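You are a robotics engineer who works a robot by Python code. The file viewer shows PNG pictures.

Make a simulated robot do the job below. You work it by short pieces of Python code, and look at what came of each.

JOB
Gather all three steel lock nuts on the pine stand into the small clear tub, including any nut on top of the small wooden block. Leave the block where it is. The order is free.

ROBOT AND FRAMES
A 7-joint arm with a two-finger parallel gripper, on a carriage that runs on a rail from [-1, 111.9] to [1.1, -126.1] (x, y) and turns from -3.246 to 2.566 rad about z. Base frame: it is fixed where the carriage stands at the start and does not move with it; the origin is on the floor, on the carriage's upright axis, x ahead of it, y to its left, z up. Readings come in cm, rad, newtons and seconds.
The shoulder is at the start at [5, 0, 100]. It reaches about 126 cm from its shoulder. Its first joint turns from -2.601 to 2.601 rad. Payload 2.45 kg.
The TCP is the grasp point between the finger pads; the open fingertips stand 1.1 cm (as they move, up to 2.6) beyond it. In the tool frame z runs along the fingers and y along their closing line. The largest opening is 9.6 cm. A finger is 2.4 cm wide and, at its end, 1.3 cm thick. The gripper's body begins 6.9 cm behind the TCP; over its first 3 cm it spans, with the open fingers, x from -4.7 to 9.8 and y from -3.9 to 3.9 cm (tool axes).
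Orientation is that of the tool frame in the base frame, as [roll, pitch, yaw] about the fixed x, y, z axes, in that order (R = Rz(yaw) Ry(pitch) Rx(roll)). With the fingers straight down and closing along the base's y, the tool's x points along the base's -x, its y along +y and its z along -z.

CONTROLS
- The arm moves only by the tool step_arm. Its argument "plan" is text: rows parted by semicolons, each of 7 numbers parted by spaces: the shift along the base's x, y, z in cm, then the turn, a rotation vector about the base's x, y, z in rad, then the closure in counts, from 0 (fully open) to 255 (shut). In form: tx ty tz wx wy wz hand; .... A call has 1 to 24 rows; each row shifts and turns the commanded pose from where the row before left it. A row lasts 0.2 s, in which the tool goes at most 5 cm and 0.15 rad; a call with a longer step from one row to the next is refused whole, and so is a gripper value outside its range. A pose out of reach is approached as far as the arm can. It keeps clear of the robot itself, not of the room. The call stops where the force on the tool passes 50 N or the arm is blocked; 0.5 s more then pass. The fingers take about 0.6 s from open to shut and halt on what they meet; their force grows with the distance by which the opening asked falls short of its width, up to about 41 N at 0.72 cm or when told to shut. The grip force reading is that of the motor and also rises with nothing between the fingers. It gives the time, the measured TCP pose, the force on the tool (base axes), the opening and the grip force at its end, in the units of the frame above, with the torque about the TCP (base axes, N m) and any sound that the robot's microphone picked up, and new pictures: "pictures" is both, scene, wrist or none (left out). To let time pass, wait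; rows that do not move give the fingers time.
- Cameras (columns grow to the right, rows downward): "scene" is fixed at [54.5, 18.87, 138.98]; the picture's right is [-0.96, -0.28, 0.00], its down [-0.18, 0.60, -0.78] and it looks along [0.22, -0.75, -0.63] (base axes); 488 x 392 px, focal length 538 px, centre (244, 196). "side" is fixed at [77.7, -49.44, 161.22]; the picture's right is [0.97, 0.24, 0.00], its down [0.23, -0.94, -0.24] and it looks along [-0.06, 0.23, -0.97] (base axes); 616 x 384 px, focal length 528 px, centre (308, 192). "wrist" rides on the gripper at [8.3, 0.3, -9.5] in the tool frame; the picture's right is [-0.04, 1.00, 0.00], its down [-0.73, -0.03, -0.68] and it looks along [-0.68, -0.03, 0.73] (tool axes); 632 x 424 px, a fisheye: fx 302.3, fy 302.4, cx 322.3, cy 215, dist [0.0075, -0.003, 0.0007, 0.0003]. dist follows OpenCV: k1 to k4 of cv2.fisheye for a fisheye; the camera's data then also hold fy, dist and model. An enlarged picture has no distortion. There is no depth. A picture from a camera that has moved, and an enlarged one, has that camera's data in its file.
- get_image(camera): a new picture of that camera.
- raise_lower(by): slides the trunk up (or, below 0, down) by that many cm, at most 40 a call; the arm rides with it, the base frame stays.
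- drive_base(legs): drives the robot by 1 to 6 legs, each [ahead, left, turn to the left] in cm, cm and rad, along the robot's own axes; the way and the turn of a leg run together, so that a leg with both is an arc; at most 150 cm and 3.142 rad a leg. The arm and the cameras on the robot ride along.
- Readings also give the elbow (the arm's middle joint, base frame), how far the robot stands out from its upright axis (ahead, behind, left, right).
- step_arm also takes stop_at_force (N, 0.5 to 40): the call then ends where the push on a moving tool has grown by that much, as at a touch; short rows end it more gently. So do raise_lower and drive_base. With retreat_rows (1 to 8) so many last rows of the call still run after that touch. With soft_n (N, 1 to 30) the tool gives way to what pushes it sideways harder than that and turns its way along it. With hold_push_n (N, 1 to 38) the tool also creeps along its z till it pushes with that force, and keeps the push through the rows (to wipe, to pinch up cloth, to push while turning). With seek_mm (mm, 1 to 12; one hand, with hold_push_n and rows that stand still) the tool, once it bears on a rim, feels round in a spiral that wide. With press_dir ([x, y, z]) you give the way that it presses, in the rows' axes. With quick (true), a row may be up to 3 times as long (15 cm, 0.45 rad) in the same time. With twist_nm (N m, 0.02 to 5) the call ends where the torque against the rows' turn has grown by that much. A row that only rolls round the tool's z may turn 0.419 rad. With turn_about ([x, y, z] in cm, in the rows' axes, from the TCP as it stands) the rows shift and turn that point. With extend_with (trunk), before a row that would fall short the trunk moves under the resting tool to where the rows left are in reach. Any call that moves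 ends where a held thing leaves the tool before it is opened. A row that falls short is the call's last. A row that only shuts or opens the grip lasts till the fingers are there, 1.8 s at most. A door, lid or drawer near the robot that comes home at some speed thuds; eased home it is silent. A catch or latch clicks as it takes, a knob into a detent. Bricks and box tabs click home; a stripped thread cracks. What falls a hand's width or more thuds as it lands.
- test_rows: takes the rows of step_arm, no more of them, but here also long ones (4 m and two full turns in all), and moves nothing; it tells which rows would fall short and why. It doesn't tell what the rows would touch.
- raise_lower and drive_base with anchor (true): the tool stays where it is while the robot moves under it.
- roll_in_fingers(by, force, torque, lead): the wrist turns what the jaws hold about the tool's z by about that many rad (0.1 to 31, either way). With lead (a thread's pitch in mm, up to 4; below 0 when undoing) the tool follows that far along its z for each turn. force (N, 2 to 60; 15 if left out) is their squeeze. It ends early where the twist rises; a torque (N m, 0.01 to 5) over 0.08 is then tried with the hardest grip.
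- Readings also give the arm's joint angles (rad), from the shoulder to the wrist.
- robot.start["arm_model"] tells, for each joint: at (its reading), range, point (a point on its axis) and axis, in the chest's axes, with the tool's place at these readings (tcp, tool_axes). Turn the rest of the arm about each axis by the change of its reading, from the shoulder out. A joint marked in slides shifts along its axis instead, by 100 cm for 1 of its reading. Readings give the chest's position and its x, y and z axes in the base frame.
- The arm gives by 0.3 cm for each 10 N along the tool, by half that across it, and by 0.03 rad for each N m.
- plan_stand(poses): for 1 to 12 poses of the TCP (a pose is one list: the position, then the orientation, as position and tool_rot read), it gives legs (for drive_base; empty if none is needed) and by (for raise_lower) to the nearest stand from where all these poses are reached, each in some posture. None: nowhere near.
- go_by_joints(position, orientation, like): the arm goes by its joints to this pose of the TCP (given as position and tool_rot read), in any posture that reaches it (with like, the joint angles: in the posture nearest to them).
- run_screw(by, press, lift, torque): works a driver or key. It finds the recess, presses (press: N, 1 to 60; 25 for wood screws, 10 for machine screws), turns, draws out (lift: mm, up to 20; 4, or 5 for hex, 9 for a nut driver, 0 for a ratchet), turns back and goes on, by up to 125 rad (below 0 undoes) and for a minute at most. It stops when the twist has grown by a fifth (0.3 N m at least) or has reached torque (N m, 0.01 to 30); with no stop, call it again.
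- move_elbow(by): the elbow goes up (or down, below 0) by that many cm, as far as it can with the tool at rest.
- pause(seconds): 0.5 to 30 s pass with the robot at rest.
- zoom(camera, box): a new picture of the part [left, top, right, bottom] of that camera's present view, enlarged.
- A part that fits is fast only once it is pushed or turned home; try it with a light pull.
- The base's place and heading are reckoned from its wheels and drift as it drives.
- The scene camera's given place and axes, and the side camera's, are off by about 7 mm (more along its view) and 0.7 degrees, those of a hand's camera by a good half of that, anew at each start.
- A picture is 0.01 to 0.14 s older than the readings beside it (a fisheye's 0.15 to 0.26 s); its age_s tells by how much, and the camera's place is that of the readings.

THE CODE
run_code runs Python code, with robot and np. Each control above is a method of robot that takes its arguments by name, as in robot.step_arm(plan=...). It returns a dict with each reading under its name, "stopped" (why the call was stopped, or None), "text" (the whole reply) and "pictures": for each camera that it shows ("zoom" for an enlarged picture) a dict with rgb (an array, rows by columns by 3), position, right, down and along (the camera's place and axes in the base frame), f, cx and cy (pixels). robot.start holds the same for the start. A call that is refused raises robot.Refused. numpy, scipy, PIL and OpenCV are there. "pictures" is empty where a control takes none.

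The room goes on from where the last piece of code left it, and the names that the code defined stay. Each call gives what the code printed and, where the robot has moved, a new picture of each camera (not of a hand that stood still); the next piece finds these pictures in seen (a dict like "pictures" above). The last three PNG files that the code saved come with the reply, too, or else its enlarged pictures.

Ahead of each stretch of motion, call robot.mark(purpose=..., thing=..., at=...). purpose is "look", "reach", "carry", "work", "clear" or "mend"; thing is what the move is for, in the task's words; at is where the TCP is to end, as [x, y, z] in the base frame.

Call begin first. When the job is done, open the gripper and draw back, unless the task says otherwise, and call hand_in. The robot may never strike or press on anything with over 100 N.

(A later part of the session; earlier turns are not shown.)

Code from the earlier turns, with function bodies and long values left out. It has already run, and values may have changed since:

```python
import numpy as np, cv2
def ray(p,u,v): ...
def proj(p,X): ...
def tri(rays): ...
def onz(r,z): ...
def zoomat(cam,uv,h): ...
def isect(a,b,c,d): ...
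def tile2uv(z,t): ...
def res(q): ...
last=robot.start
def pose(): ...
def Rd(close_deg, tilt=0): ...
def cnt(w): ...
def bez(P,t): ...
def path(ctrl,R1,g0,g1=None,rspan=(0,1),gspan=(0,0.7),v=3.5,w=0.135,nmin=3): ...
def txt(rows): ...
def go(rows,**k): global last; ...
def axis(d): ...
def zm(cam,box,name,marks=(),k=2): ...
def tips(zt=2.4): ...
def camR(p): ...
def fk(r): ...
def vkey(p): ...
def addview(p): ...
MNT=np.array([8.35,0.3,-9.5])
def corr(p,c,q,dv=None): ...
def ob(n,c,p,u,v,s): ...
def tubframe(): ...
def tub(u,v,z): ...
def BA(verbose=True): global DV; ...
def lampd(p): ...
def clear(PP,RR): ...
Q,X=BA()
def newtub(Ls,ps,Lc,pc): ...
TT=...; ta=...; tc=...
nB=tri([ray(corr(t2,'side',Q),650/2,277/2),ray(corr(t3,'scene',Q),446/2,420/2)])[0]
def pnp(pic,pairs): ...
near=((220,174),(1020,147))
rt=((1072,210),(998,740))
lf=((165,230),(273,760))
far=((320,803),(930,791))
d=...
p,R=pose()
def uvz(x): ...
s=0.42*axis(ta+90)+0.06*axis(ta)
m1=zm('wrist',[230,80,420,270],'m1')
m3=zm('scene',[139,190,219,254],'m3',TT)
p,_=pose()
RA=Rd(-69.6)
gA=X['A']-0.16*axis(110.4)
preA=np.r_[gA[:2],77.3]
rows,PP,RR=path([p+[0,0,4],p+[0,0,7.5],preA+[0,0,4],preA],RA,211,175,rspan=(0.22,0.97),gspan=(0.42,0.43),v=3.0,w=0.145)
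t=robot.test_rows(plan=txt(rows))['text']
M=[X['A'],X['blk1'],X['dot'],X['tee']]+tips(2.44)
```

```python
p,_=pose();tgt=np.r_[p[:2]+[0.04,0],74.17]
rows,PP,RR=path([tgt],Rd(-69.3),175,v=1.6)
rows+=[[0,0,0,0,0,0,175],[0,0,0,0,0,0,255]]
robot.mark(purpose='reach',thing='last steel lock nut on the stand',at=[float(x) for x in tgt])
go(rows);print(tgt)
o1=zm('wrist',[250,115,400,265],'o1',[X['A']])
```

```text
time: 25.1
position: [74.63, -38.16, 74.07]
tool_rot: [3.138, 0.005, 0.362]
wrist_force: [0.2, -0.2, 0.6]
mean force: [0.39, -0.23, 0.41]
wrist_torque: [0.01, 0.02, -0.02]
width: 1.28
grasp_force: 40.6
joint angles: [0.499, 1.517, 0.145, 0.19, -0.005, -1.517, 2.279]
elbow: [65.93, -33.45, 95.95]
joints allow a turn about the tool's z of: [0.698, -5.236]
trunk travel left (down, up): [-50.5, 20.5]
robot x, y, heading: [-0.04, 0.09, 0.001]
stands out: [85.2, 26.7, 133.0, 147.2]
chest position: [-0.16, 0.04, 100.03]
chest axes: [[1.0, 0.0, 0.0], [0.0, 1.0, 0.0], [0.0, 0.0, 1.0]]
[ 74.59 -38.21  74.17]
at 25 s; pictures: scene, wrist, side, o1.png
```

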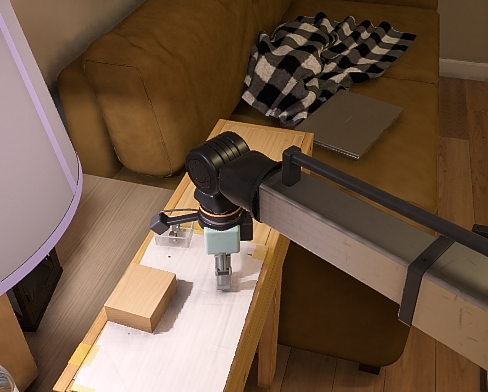

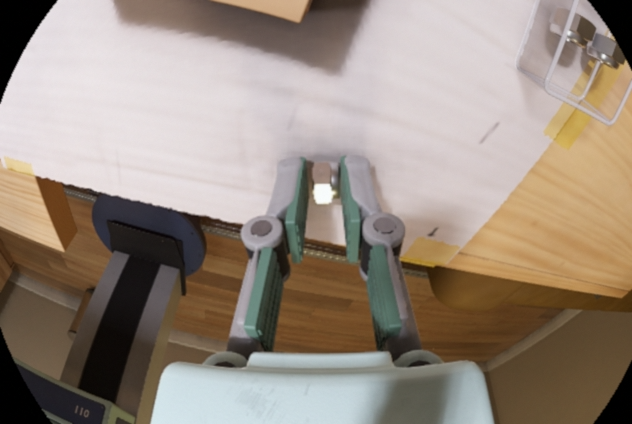

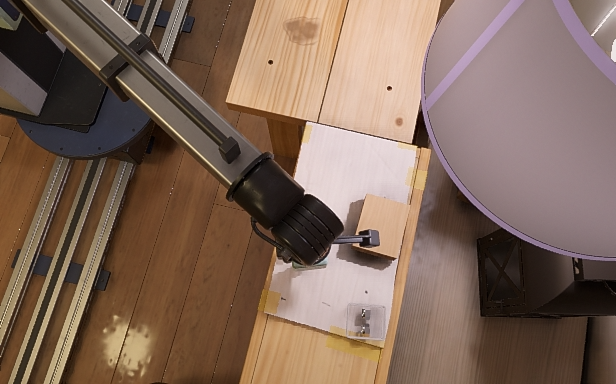

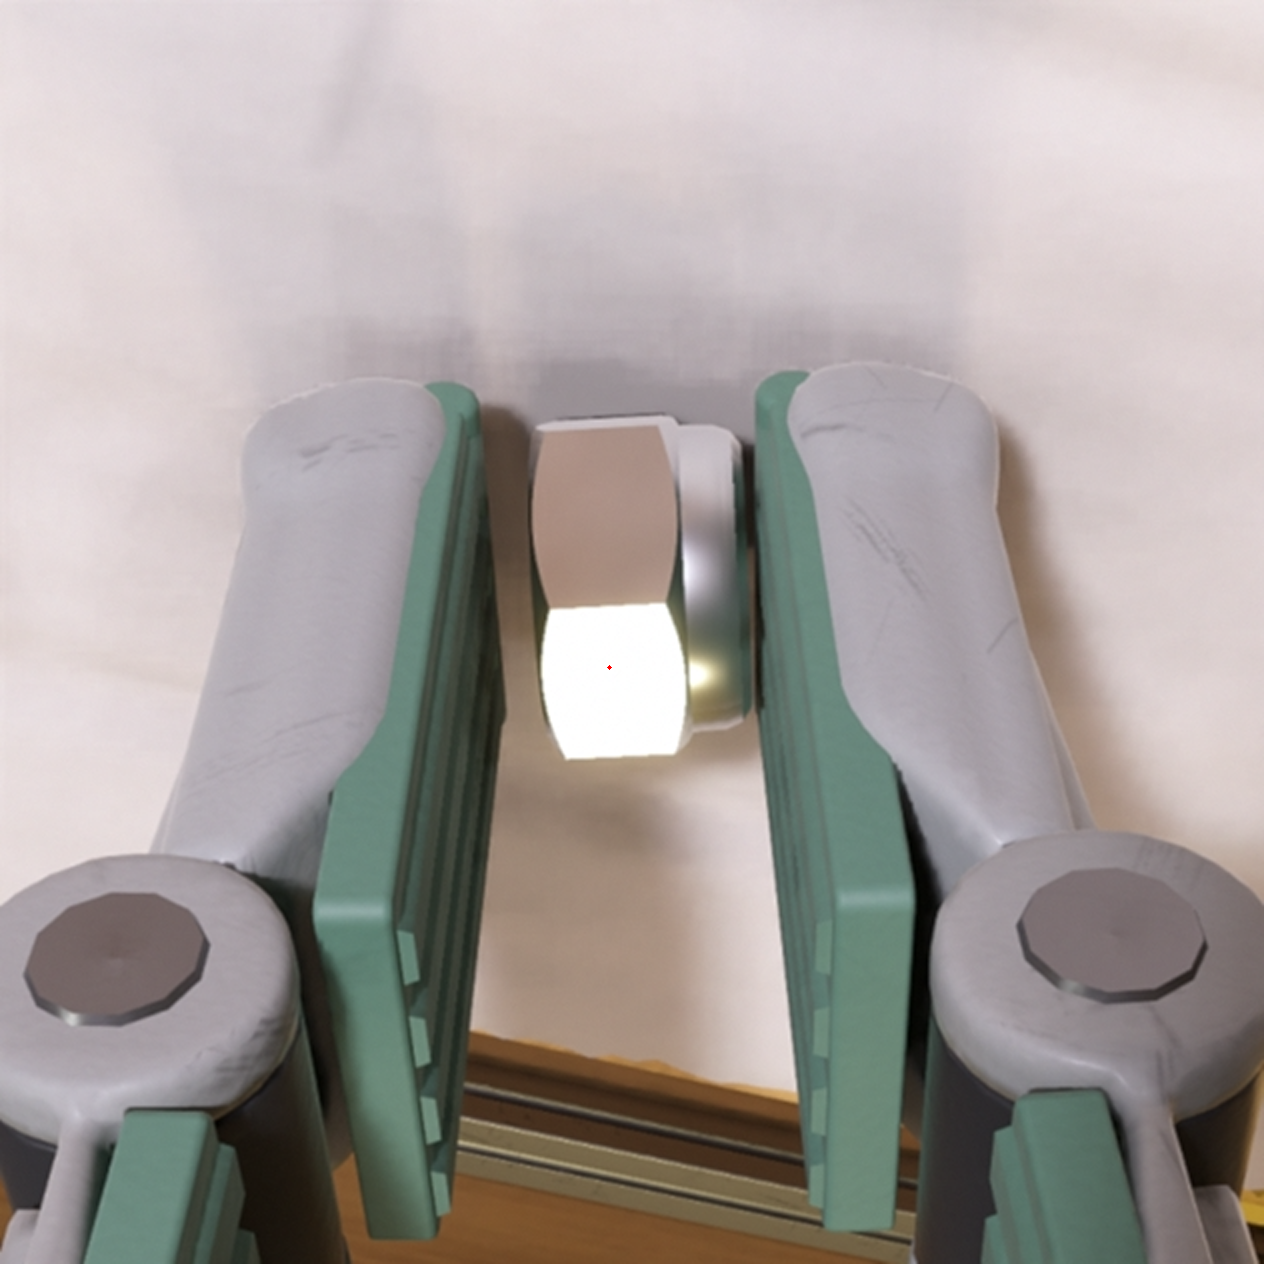

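```python
import time;time.sleep(0.4)
o1=zm('wrist',[250,115,400,265],'o1',k=1);print(o1['age_s'])
p,_=pose();e=tub(-1.6,0,77.7)
rows,PP,RR=path([p+[0,0,8],e+[0,0,4],e],Rd(ta),255,rspan=(0.08,0.95),v=3.0,w=0.145)
print(np.c_[PP,clear(PP,RR).min(1)]);print(robot.test_rows(plan=txt(rows))['text'])
```

```text
0.215
[[ 74.63  -38.16   74.07   11.037]
 [ 74.69  -38.21   75.091  10.809]
 [ 75.279 -38.701  77.158  10.42 ]
 [ 76.272 -39.528  78.594  10.194]
 [ 77.315 -40.398  79.45   10.041]
 [ 78.377 -41.283  79.992   9.772]
 [ 79.444 -42.171  80.314   9.521]
 [ 80.507 -43.057  80.458   9.516]
 [ 81.557 -43.932  80.438   9.746]
 [ 82.584 -44.788  80.249  10.023]
 [ 83.569 -45.609  79.857  10.159]
 [ 84.468 -46.358  79.151  10.321]
 [ 84.922 -46.736  78.35   10.418]
 [ 85.02  -46.818  77.7    10.45 ]]
every row is in reach
at 25 s; pictures: scene, wrist, side, o1.png
```

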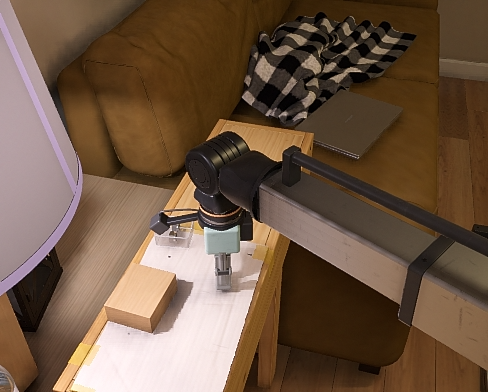

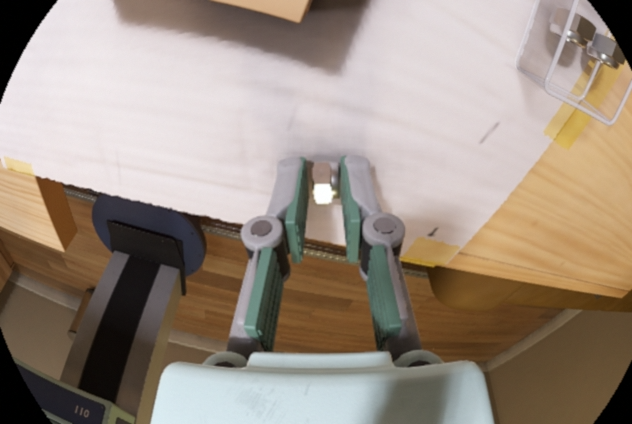

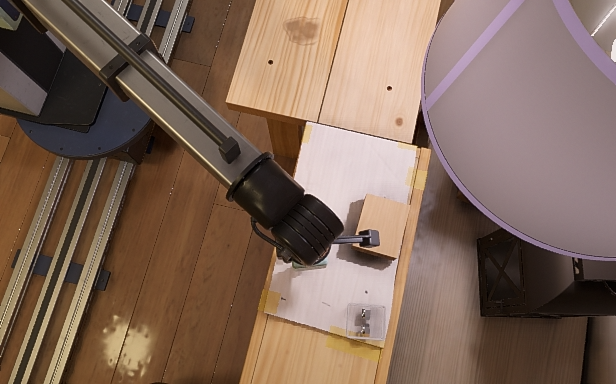

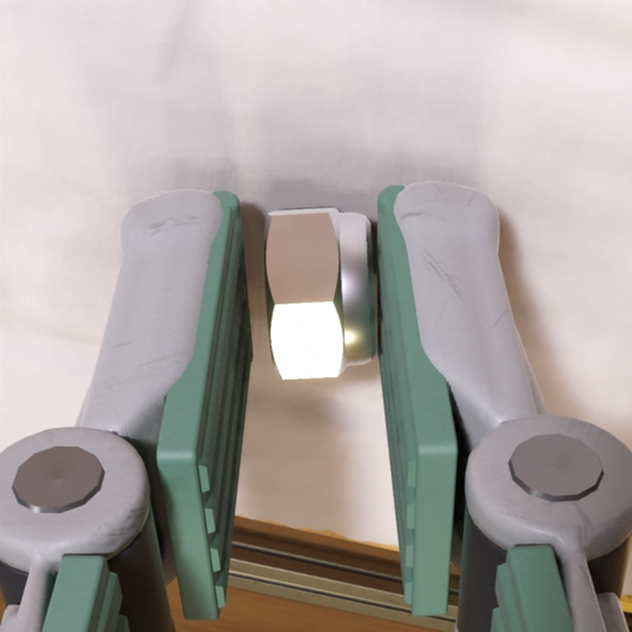

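```python
rows,PP,RR=path([p+[0,0,7],e+[0,0,2.5],e],Rd(ta),255,rspan=(0.08,0.95),v=3.0,w=0.145)
robot.mark(purpose='carry',thing='last steel lock nut into the clear tub',at=[float(x) for x in tub(-1.6,0,76.25)])
go(rows);print(e,uvz(pose()[0]))
M=TT+[X['dot']]+tips(2.56)
q1=zm('wrist',[250,60,440,250],'q1',M)
q3=zm('scene',[139,190,219,254],'q3',M)
p,R=pose();print('cam',uvz(q1['position']-R.apply(MNT)),'fk',uvz(fk(last)+[0.05,0.03,100.0]))
```

```text
time: 28.3
position: [85.01, -46.76, 77.58]
tool_rot: [3.142, -0.002, 1.751]
wrist_force: [0.4, -0.5, 0.3]
wrist_torque: [-0.04, -0.02, 0.0]
width: 1.28
grasp_force: 40.9
joint angles: [0.529, 1.562, 0.213, 0.255, 0.002, -1.564, 0.862]
elbow: [76.27, -41.75, 99.12]
joints allow a turn about the tool's z of: [2.094, -3.84]
trunk travel left (down, up): [-50.5, 20.5]
robot x, y, heading: [-0.04, 0.09, 0.001]
stands out: [90.0, 26.7, 133.0, 147.2]
chest position: [-0.16, 0.04, 100.03]
chest axes: [[1.0, 0.0, 0.0], [0.0, 1.0, 0.0], [0.0, 0.0, 1.0]]
[ 85.02  -46.818  77.7  ] [-1.599  0.059 77.58 ]
cam [-1.655  0.119 77.643] fk [-1.466  0.057 77.525]
at 28 s; pictures: scene, wrist, side, q1.png, q3.png
```

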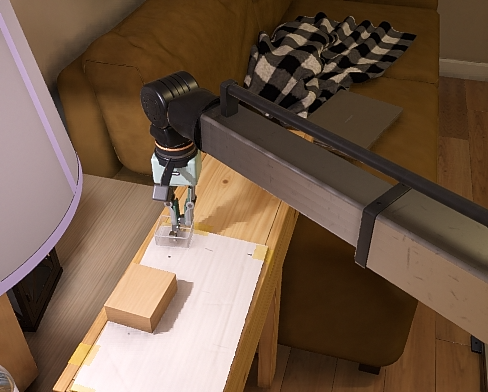

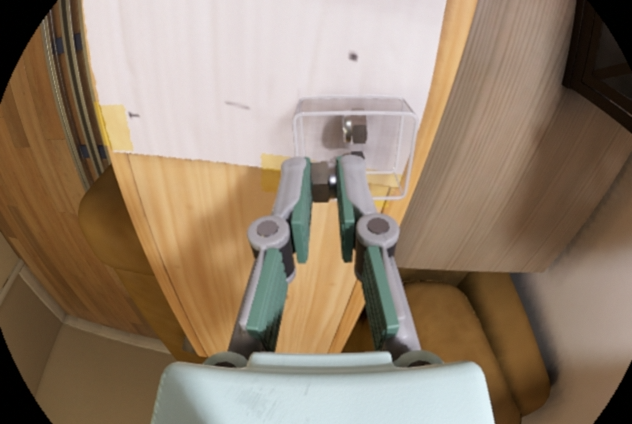

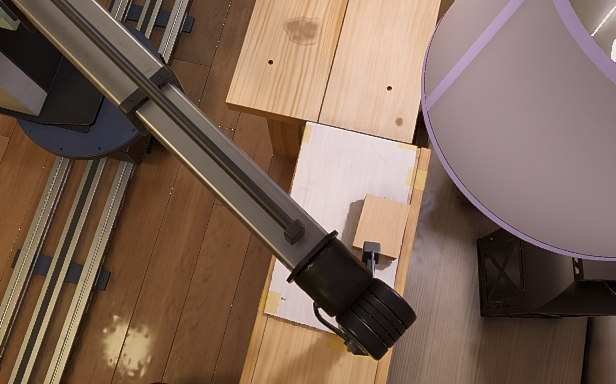

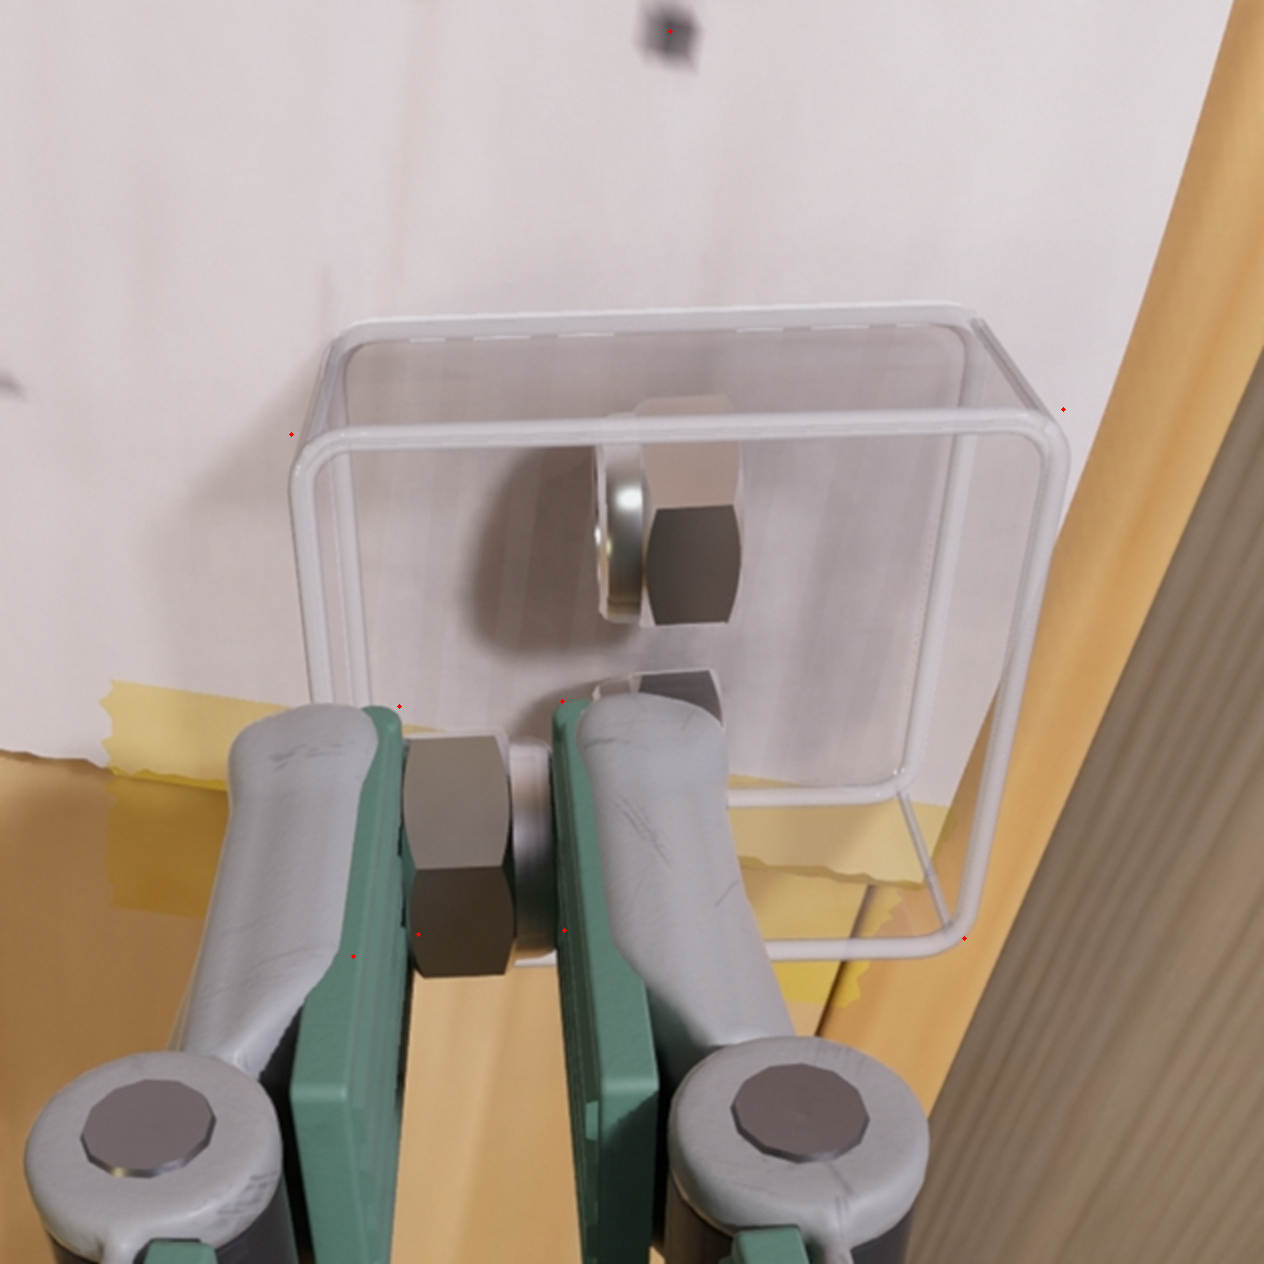

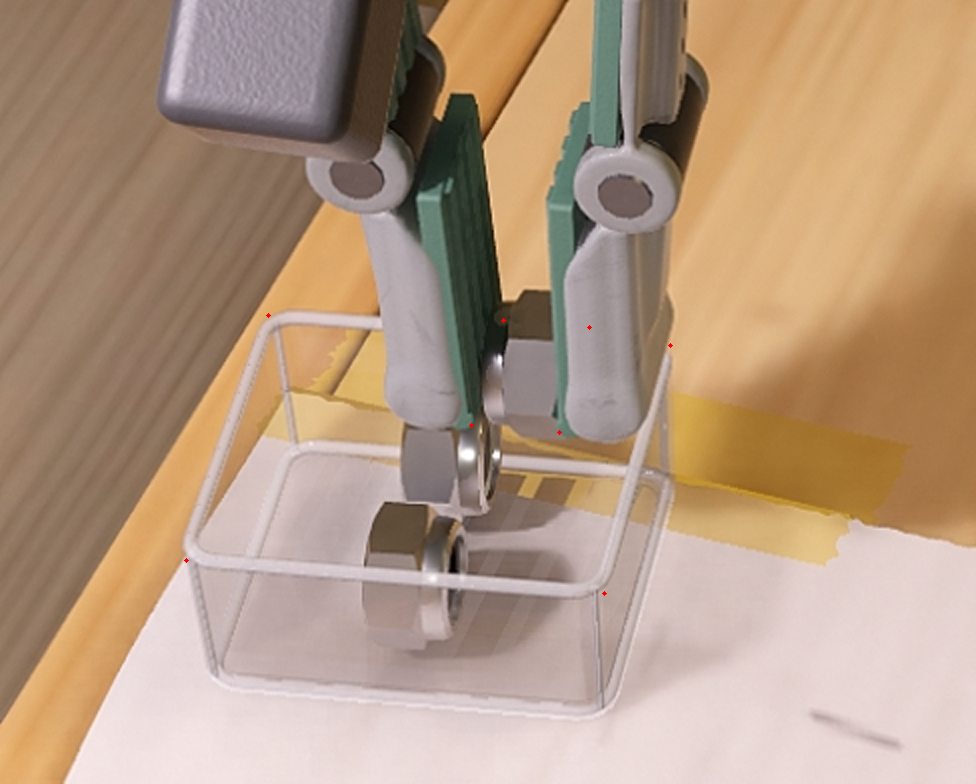

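```python
go([[0,0,-0.5,0,0,0,255],[0,0,-0.5,0,0,0,255],[0,0,-0.3,0,0,0,255]],stop_at_force=3)
print(uvz(pose()[0]))
if last['stopped'] is None:
    robot.mark(purpose='clear',thing='last steel lock nut in the clear tub',at=[76.0,-44.0,87.0])
    go([[0,0,0,0,0,0,200]])
q1=zm('wrist',[250,60,440,250],'q1',k=1)
q3=zm('scene',[139,190,219,254],'q3',TT)
```

```text
time: 29.3
position: [85.02, -46.71, 76.34]
tool_rot: [-3.14, -0.002, 1.751]
wrist_force: [-0.3, 0.0, -0.1]
wrist_torque: [0.01, 0.0, 0.01]
width: 1.28
grasp_force: 40.9
joint angles: [0.529, 1.548, 0.213, 0.255, 0.0, -1.552, 0.862]
elbow: [76.55, -41.78, 98.11]
joints allow a turn about the tool's z of: [2.094, -3.84]
trunk travel left (down, up): [-50.5, 20.5]
robot x, y, heading: [-0.04, 0.09, 0.001]
stands out: [90.1, 26.7, 133.0, 147.2]
chest position: [-0.16, 0.04, 100.03]
chest axes: [[1.0, 0.0, 0.0], [0.0, 1.0, 0.0], [0.0, 0.0, 1.0]]
[-1.581  0.106 76.34 ]
time: 29.9
position: [85.02, -46.71, 76.34]
tool_rot: [-3.14, -0.002, 1.751]
wrist_force: [-0.4, -0.1, 0.4]
mean force: [0.12, 0.08, 0.05]
wrist_torque: [-0.01, -0.02, 0.01]
width: 2.1
grasp_force: 0.0
joint angles: [0.529, 1.548, 0.213, 0.255, 0.0, -1.55, 0.862]
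elbow: [76.55, -41.78, 98.11]
joints allow a turn about the tool's z of: [2.094, -3.84]
trunk travel left (down, up): [-50.5, 20.5]
robot x, y, heading: [-0.04, 0.09, 0.001]
stands out: [90.1, 26.7, 133.0, 147.2]
chest position: [-0.16, 0.04, 100.03]
chest axes: [[1.0, 0.0, 0.0], [0.0, 1.0, 0.0], [0.0, 0.0, 1.0]]
at 30 s; pictures: scene, wrist, side, q1.png, q3.png
```

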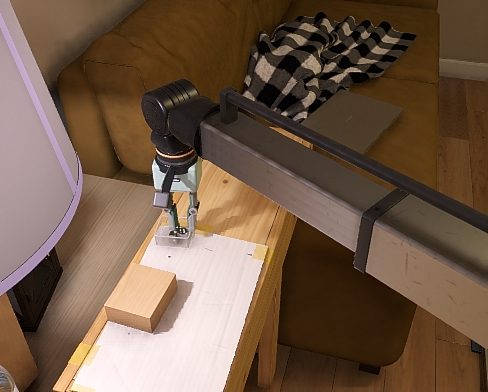

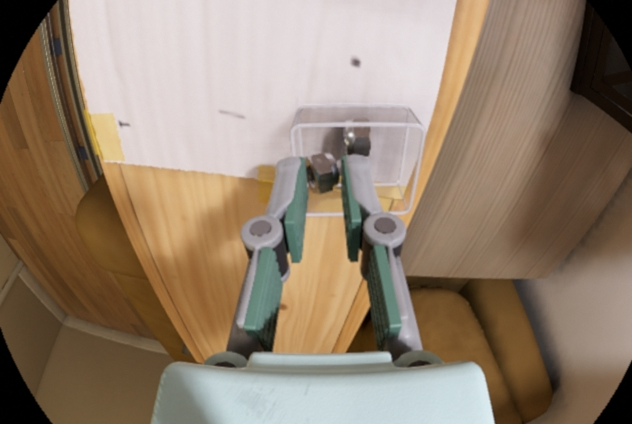

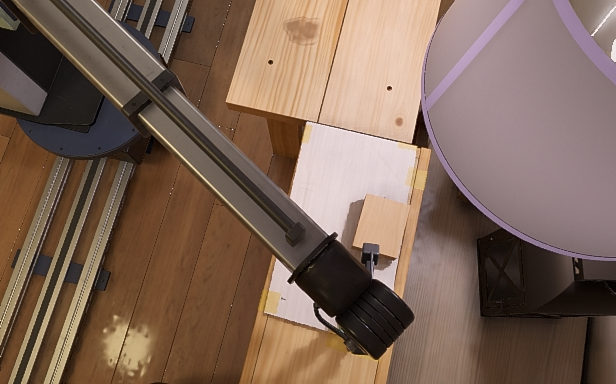

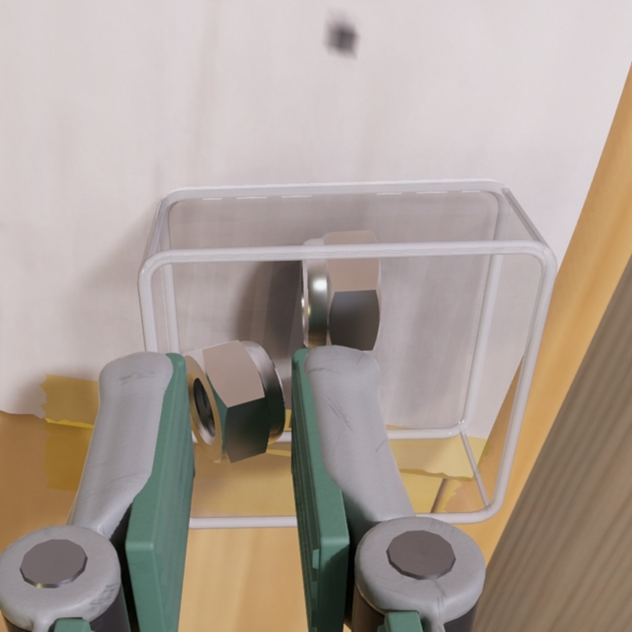

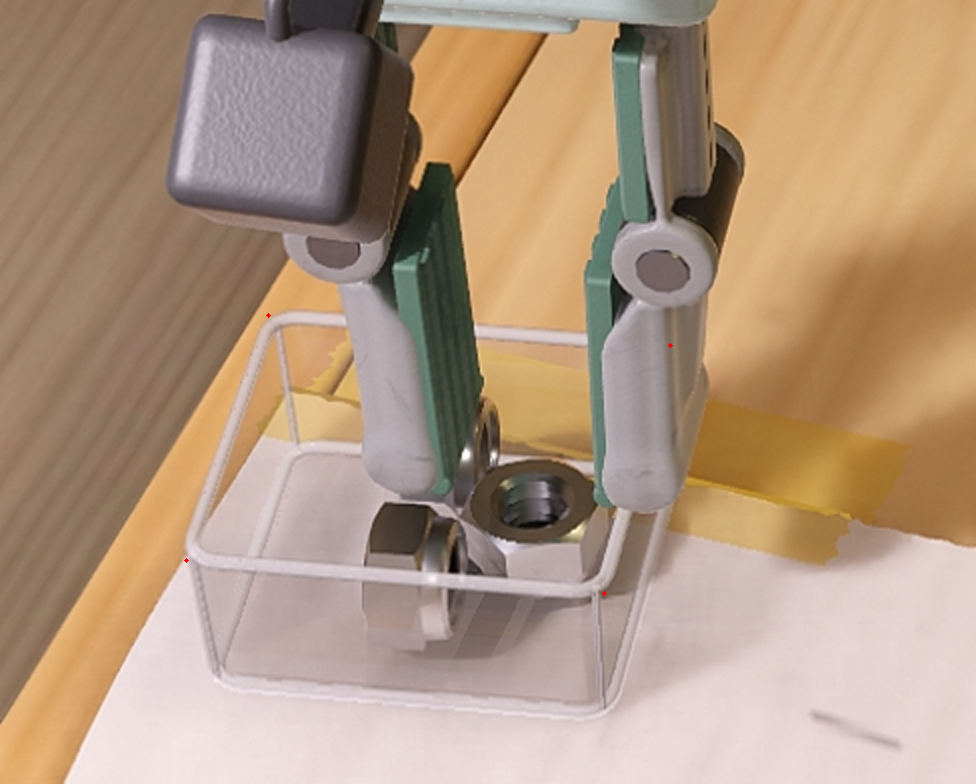

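```python
p,R=pose();e=np.array([73.,-43.,88.])
rows,PP,RR=path([p+[0,0,8],e],R,200,0,gspan=(0.3,0.31),v=3.5)
assert clear(PP,RR).min()>5
robot.mark(purpose='clear',thing='clear tub with the three nuts',at=[float(x) for x in e])
go(rows)
f2=zm('side',[335,292,395,352],'f2',TT);f3=zm('scene',[147,203,203,259],'f3',TT)
f4=zm('scene',[40,110,330,392],'f4',[X[f'blk{i}'] for i in(1,2,3,4)])
```

```text
time: 32.0
position: [72.84, -43.21, 88.07]
tool_rot: [3.14, 0.0, 1.75]
wrist_force: [0.2, 0.2, 0.4]
wrist_torque: [0.03, 0.03, 0.0]
width: 9.59
grasp_force: 0.0
joint angles: [0.567, 1.689, 0.155, 0.195, 0.002, -1.689, 0.826]
elbow: [64.54, -37.7, 108.74]
joints allow a turn about the tool's z of: [2.094, -3.84]
trunk travel left (down, up): [-50.5, 20.5]
robot x, y, heading: [-0.04, 0.09, 0.001]
stands out: [79.9, 26.7, 133.0, 147.2]
chest position: [-0.16, 0.04, 100.02]
chest axes: [[1.0, 0.0, 0.0], [0.0, 1.0, 0.0], [0.0, 0.0, 1.0]]
at 32 s; pictures: scene, wrist, side, f2.png, f3.png, f4.png
```

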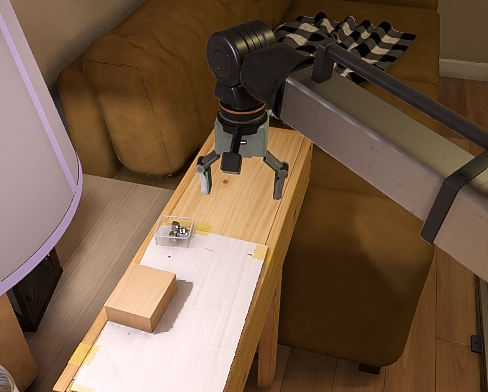

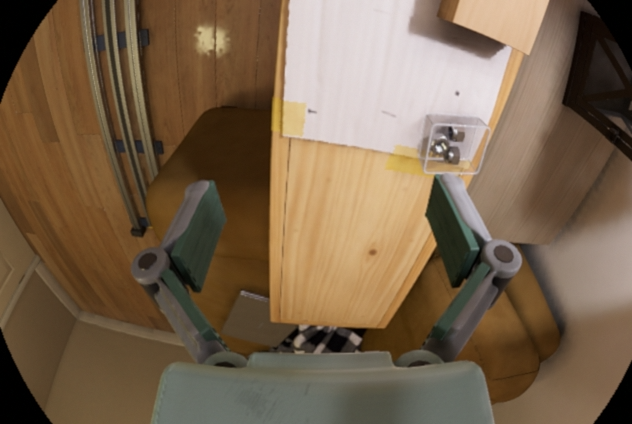

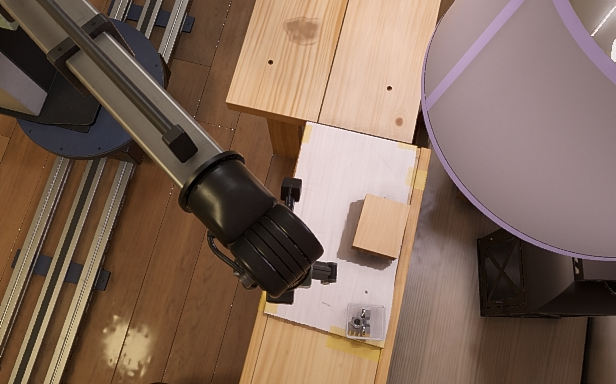

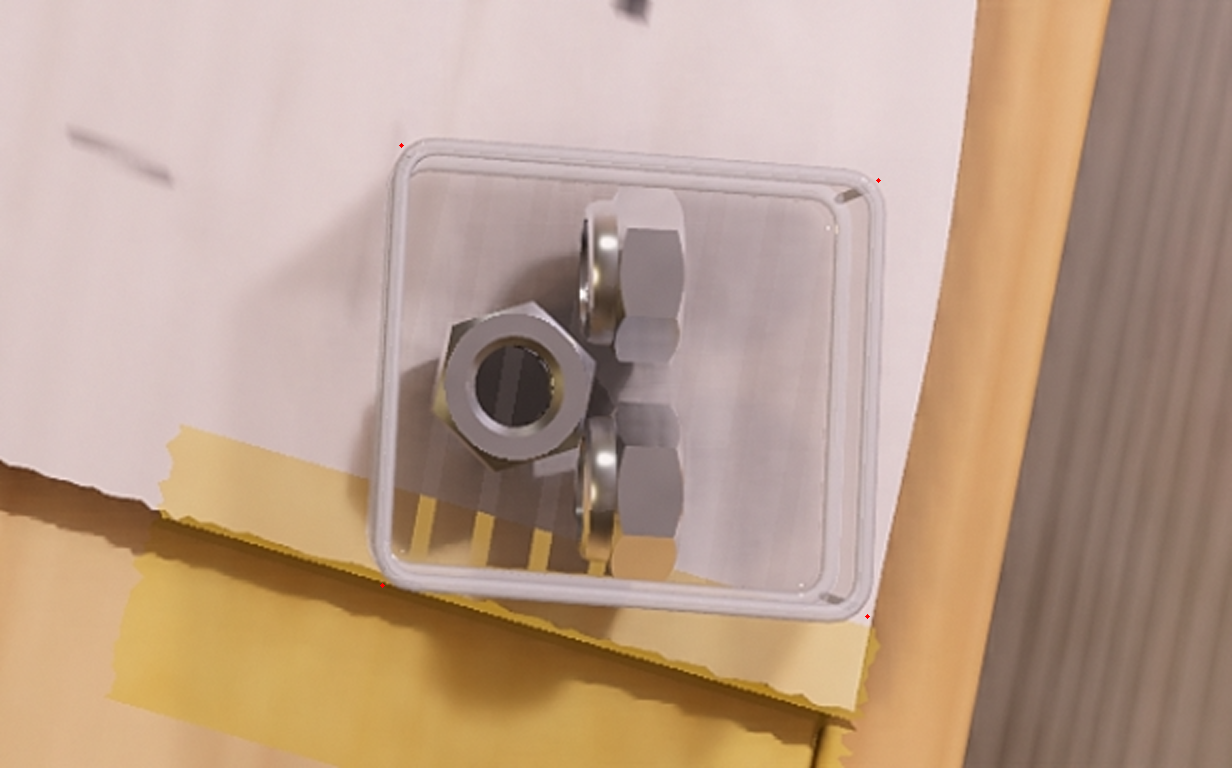

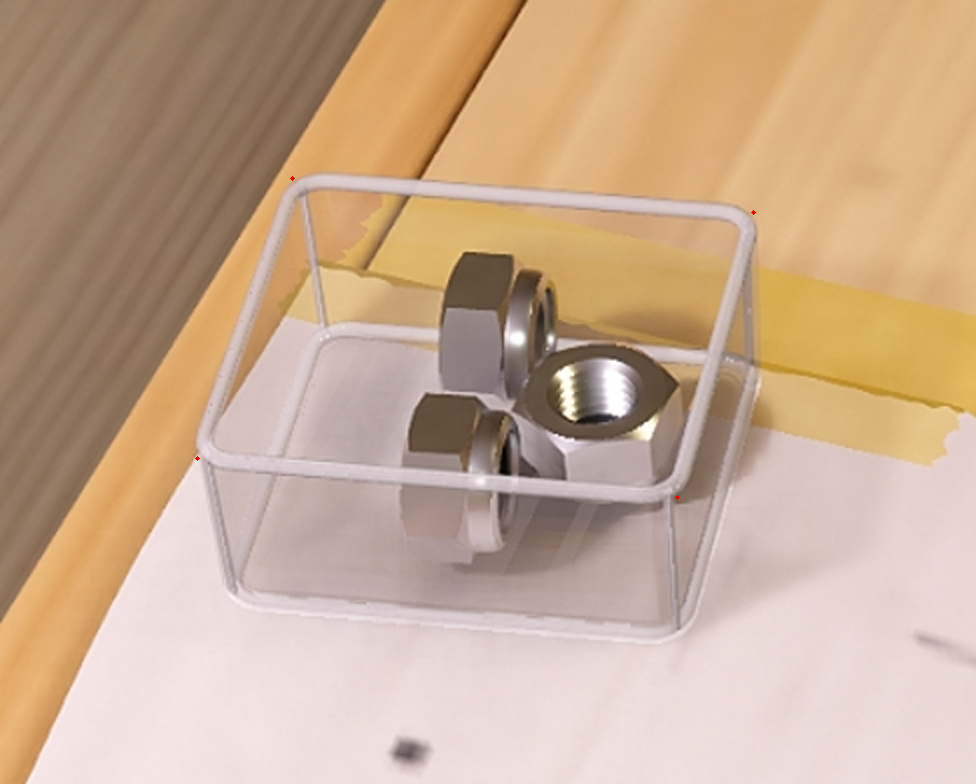

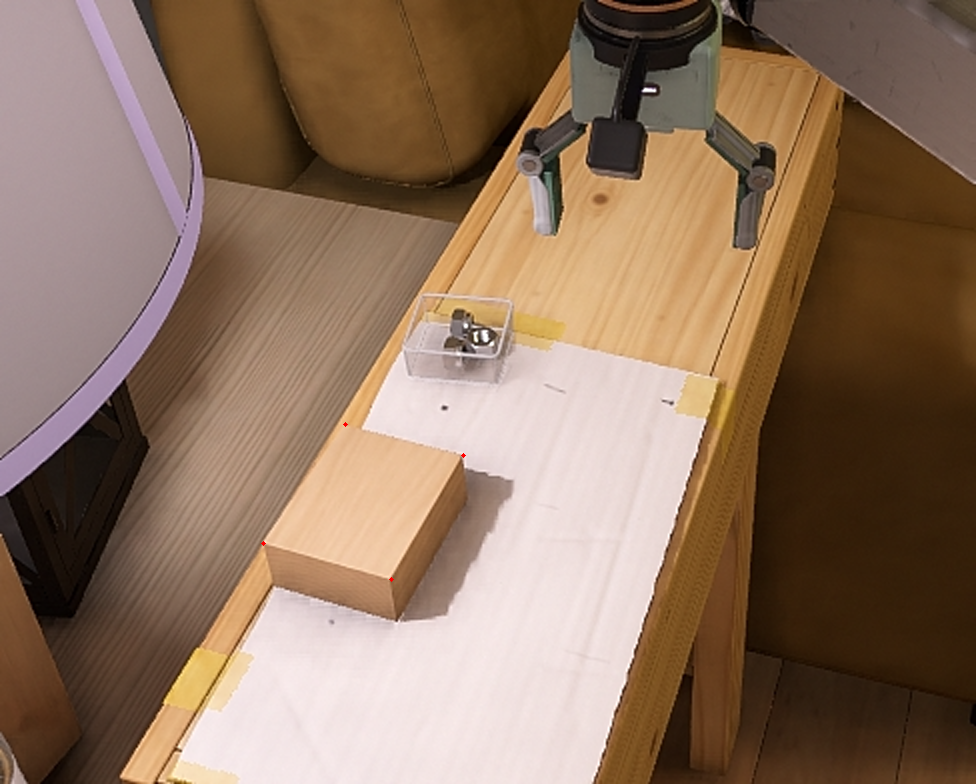

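Request:
hand_in()

```text
Handed in.
```

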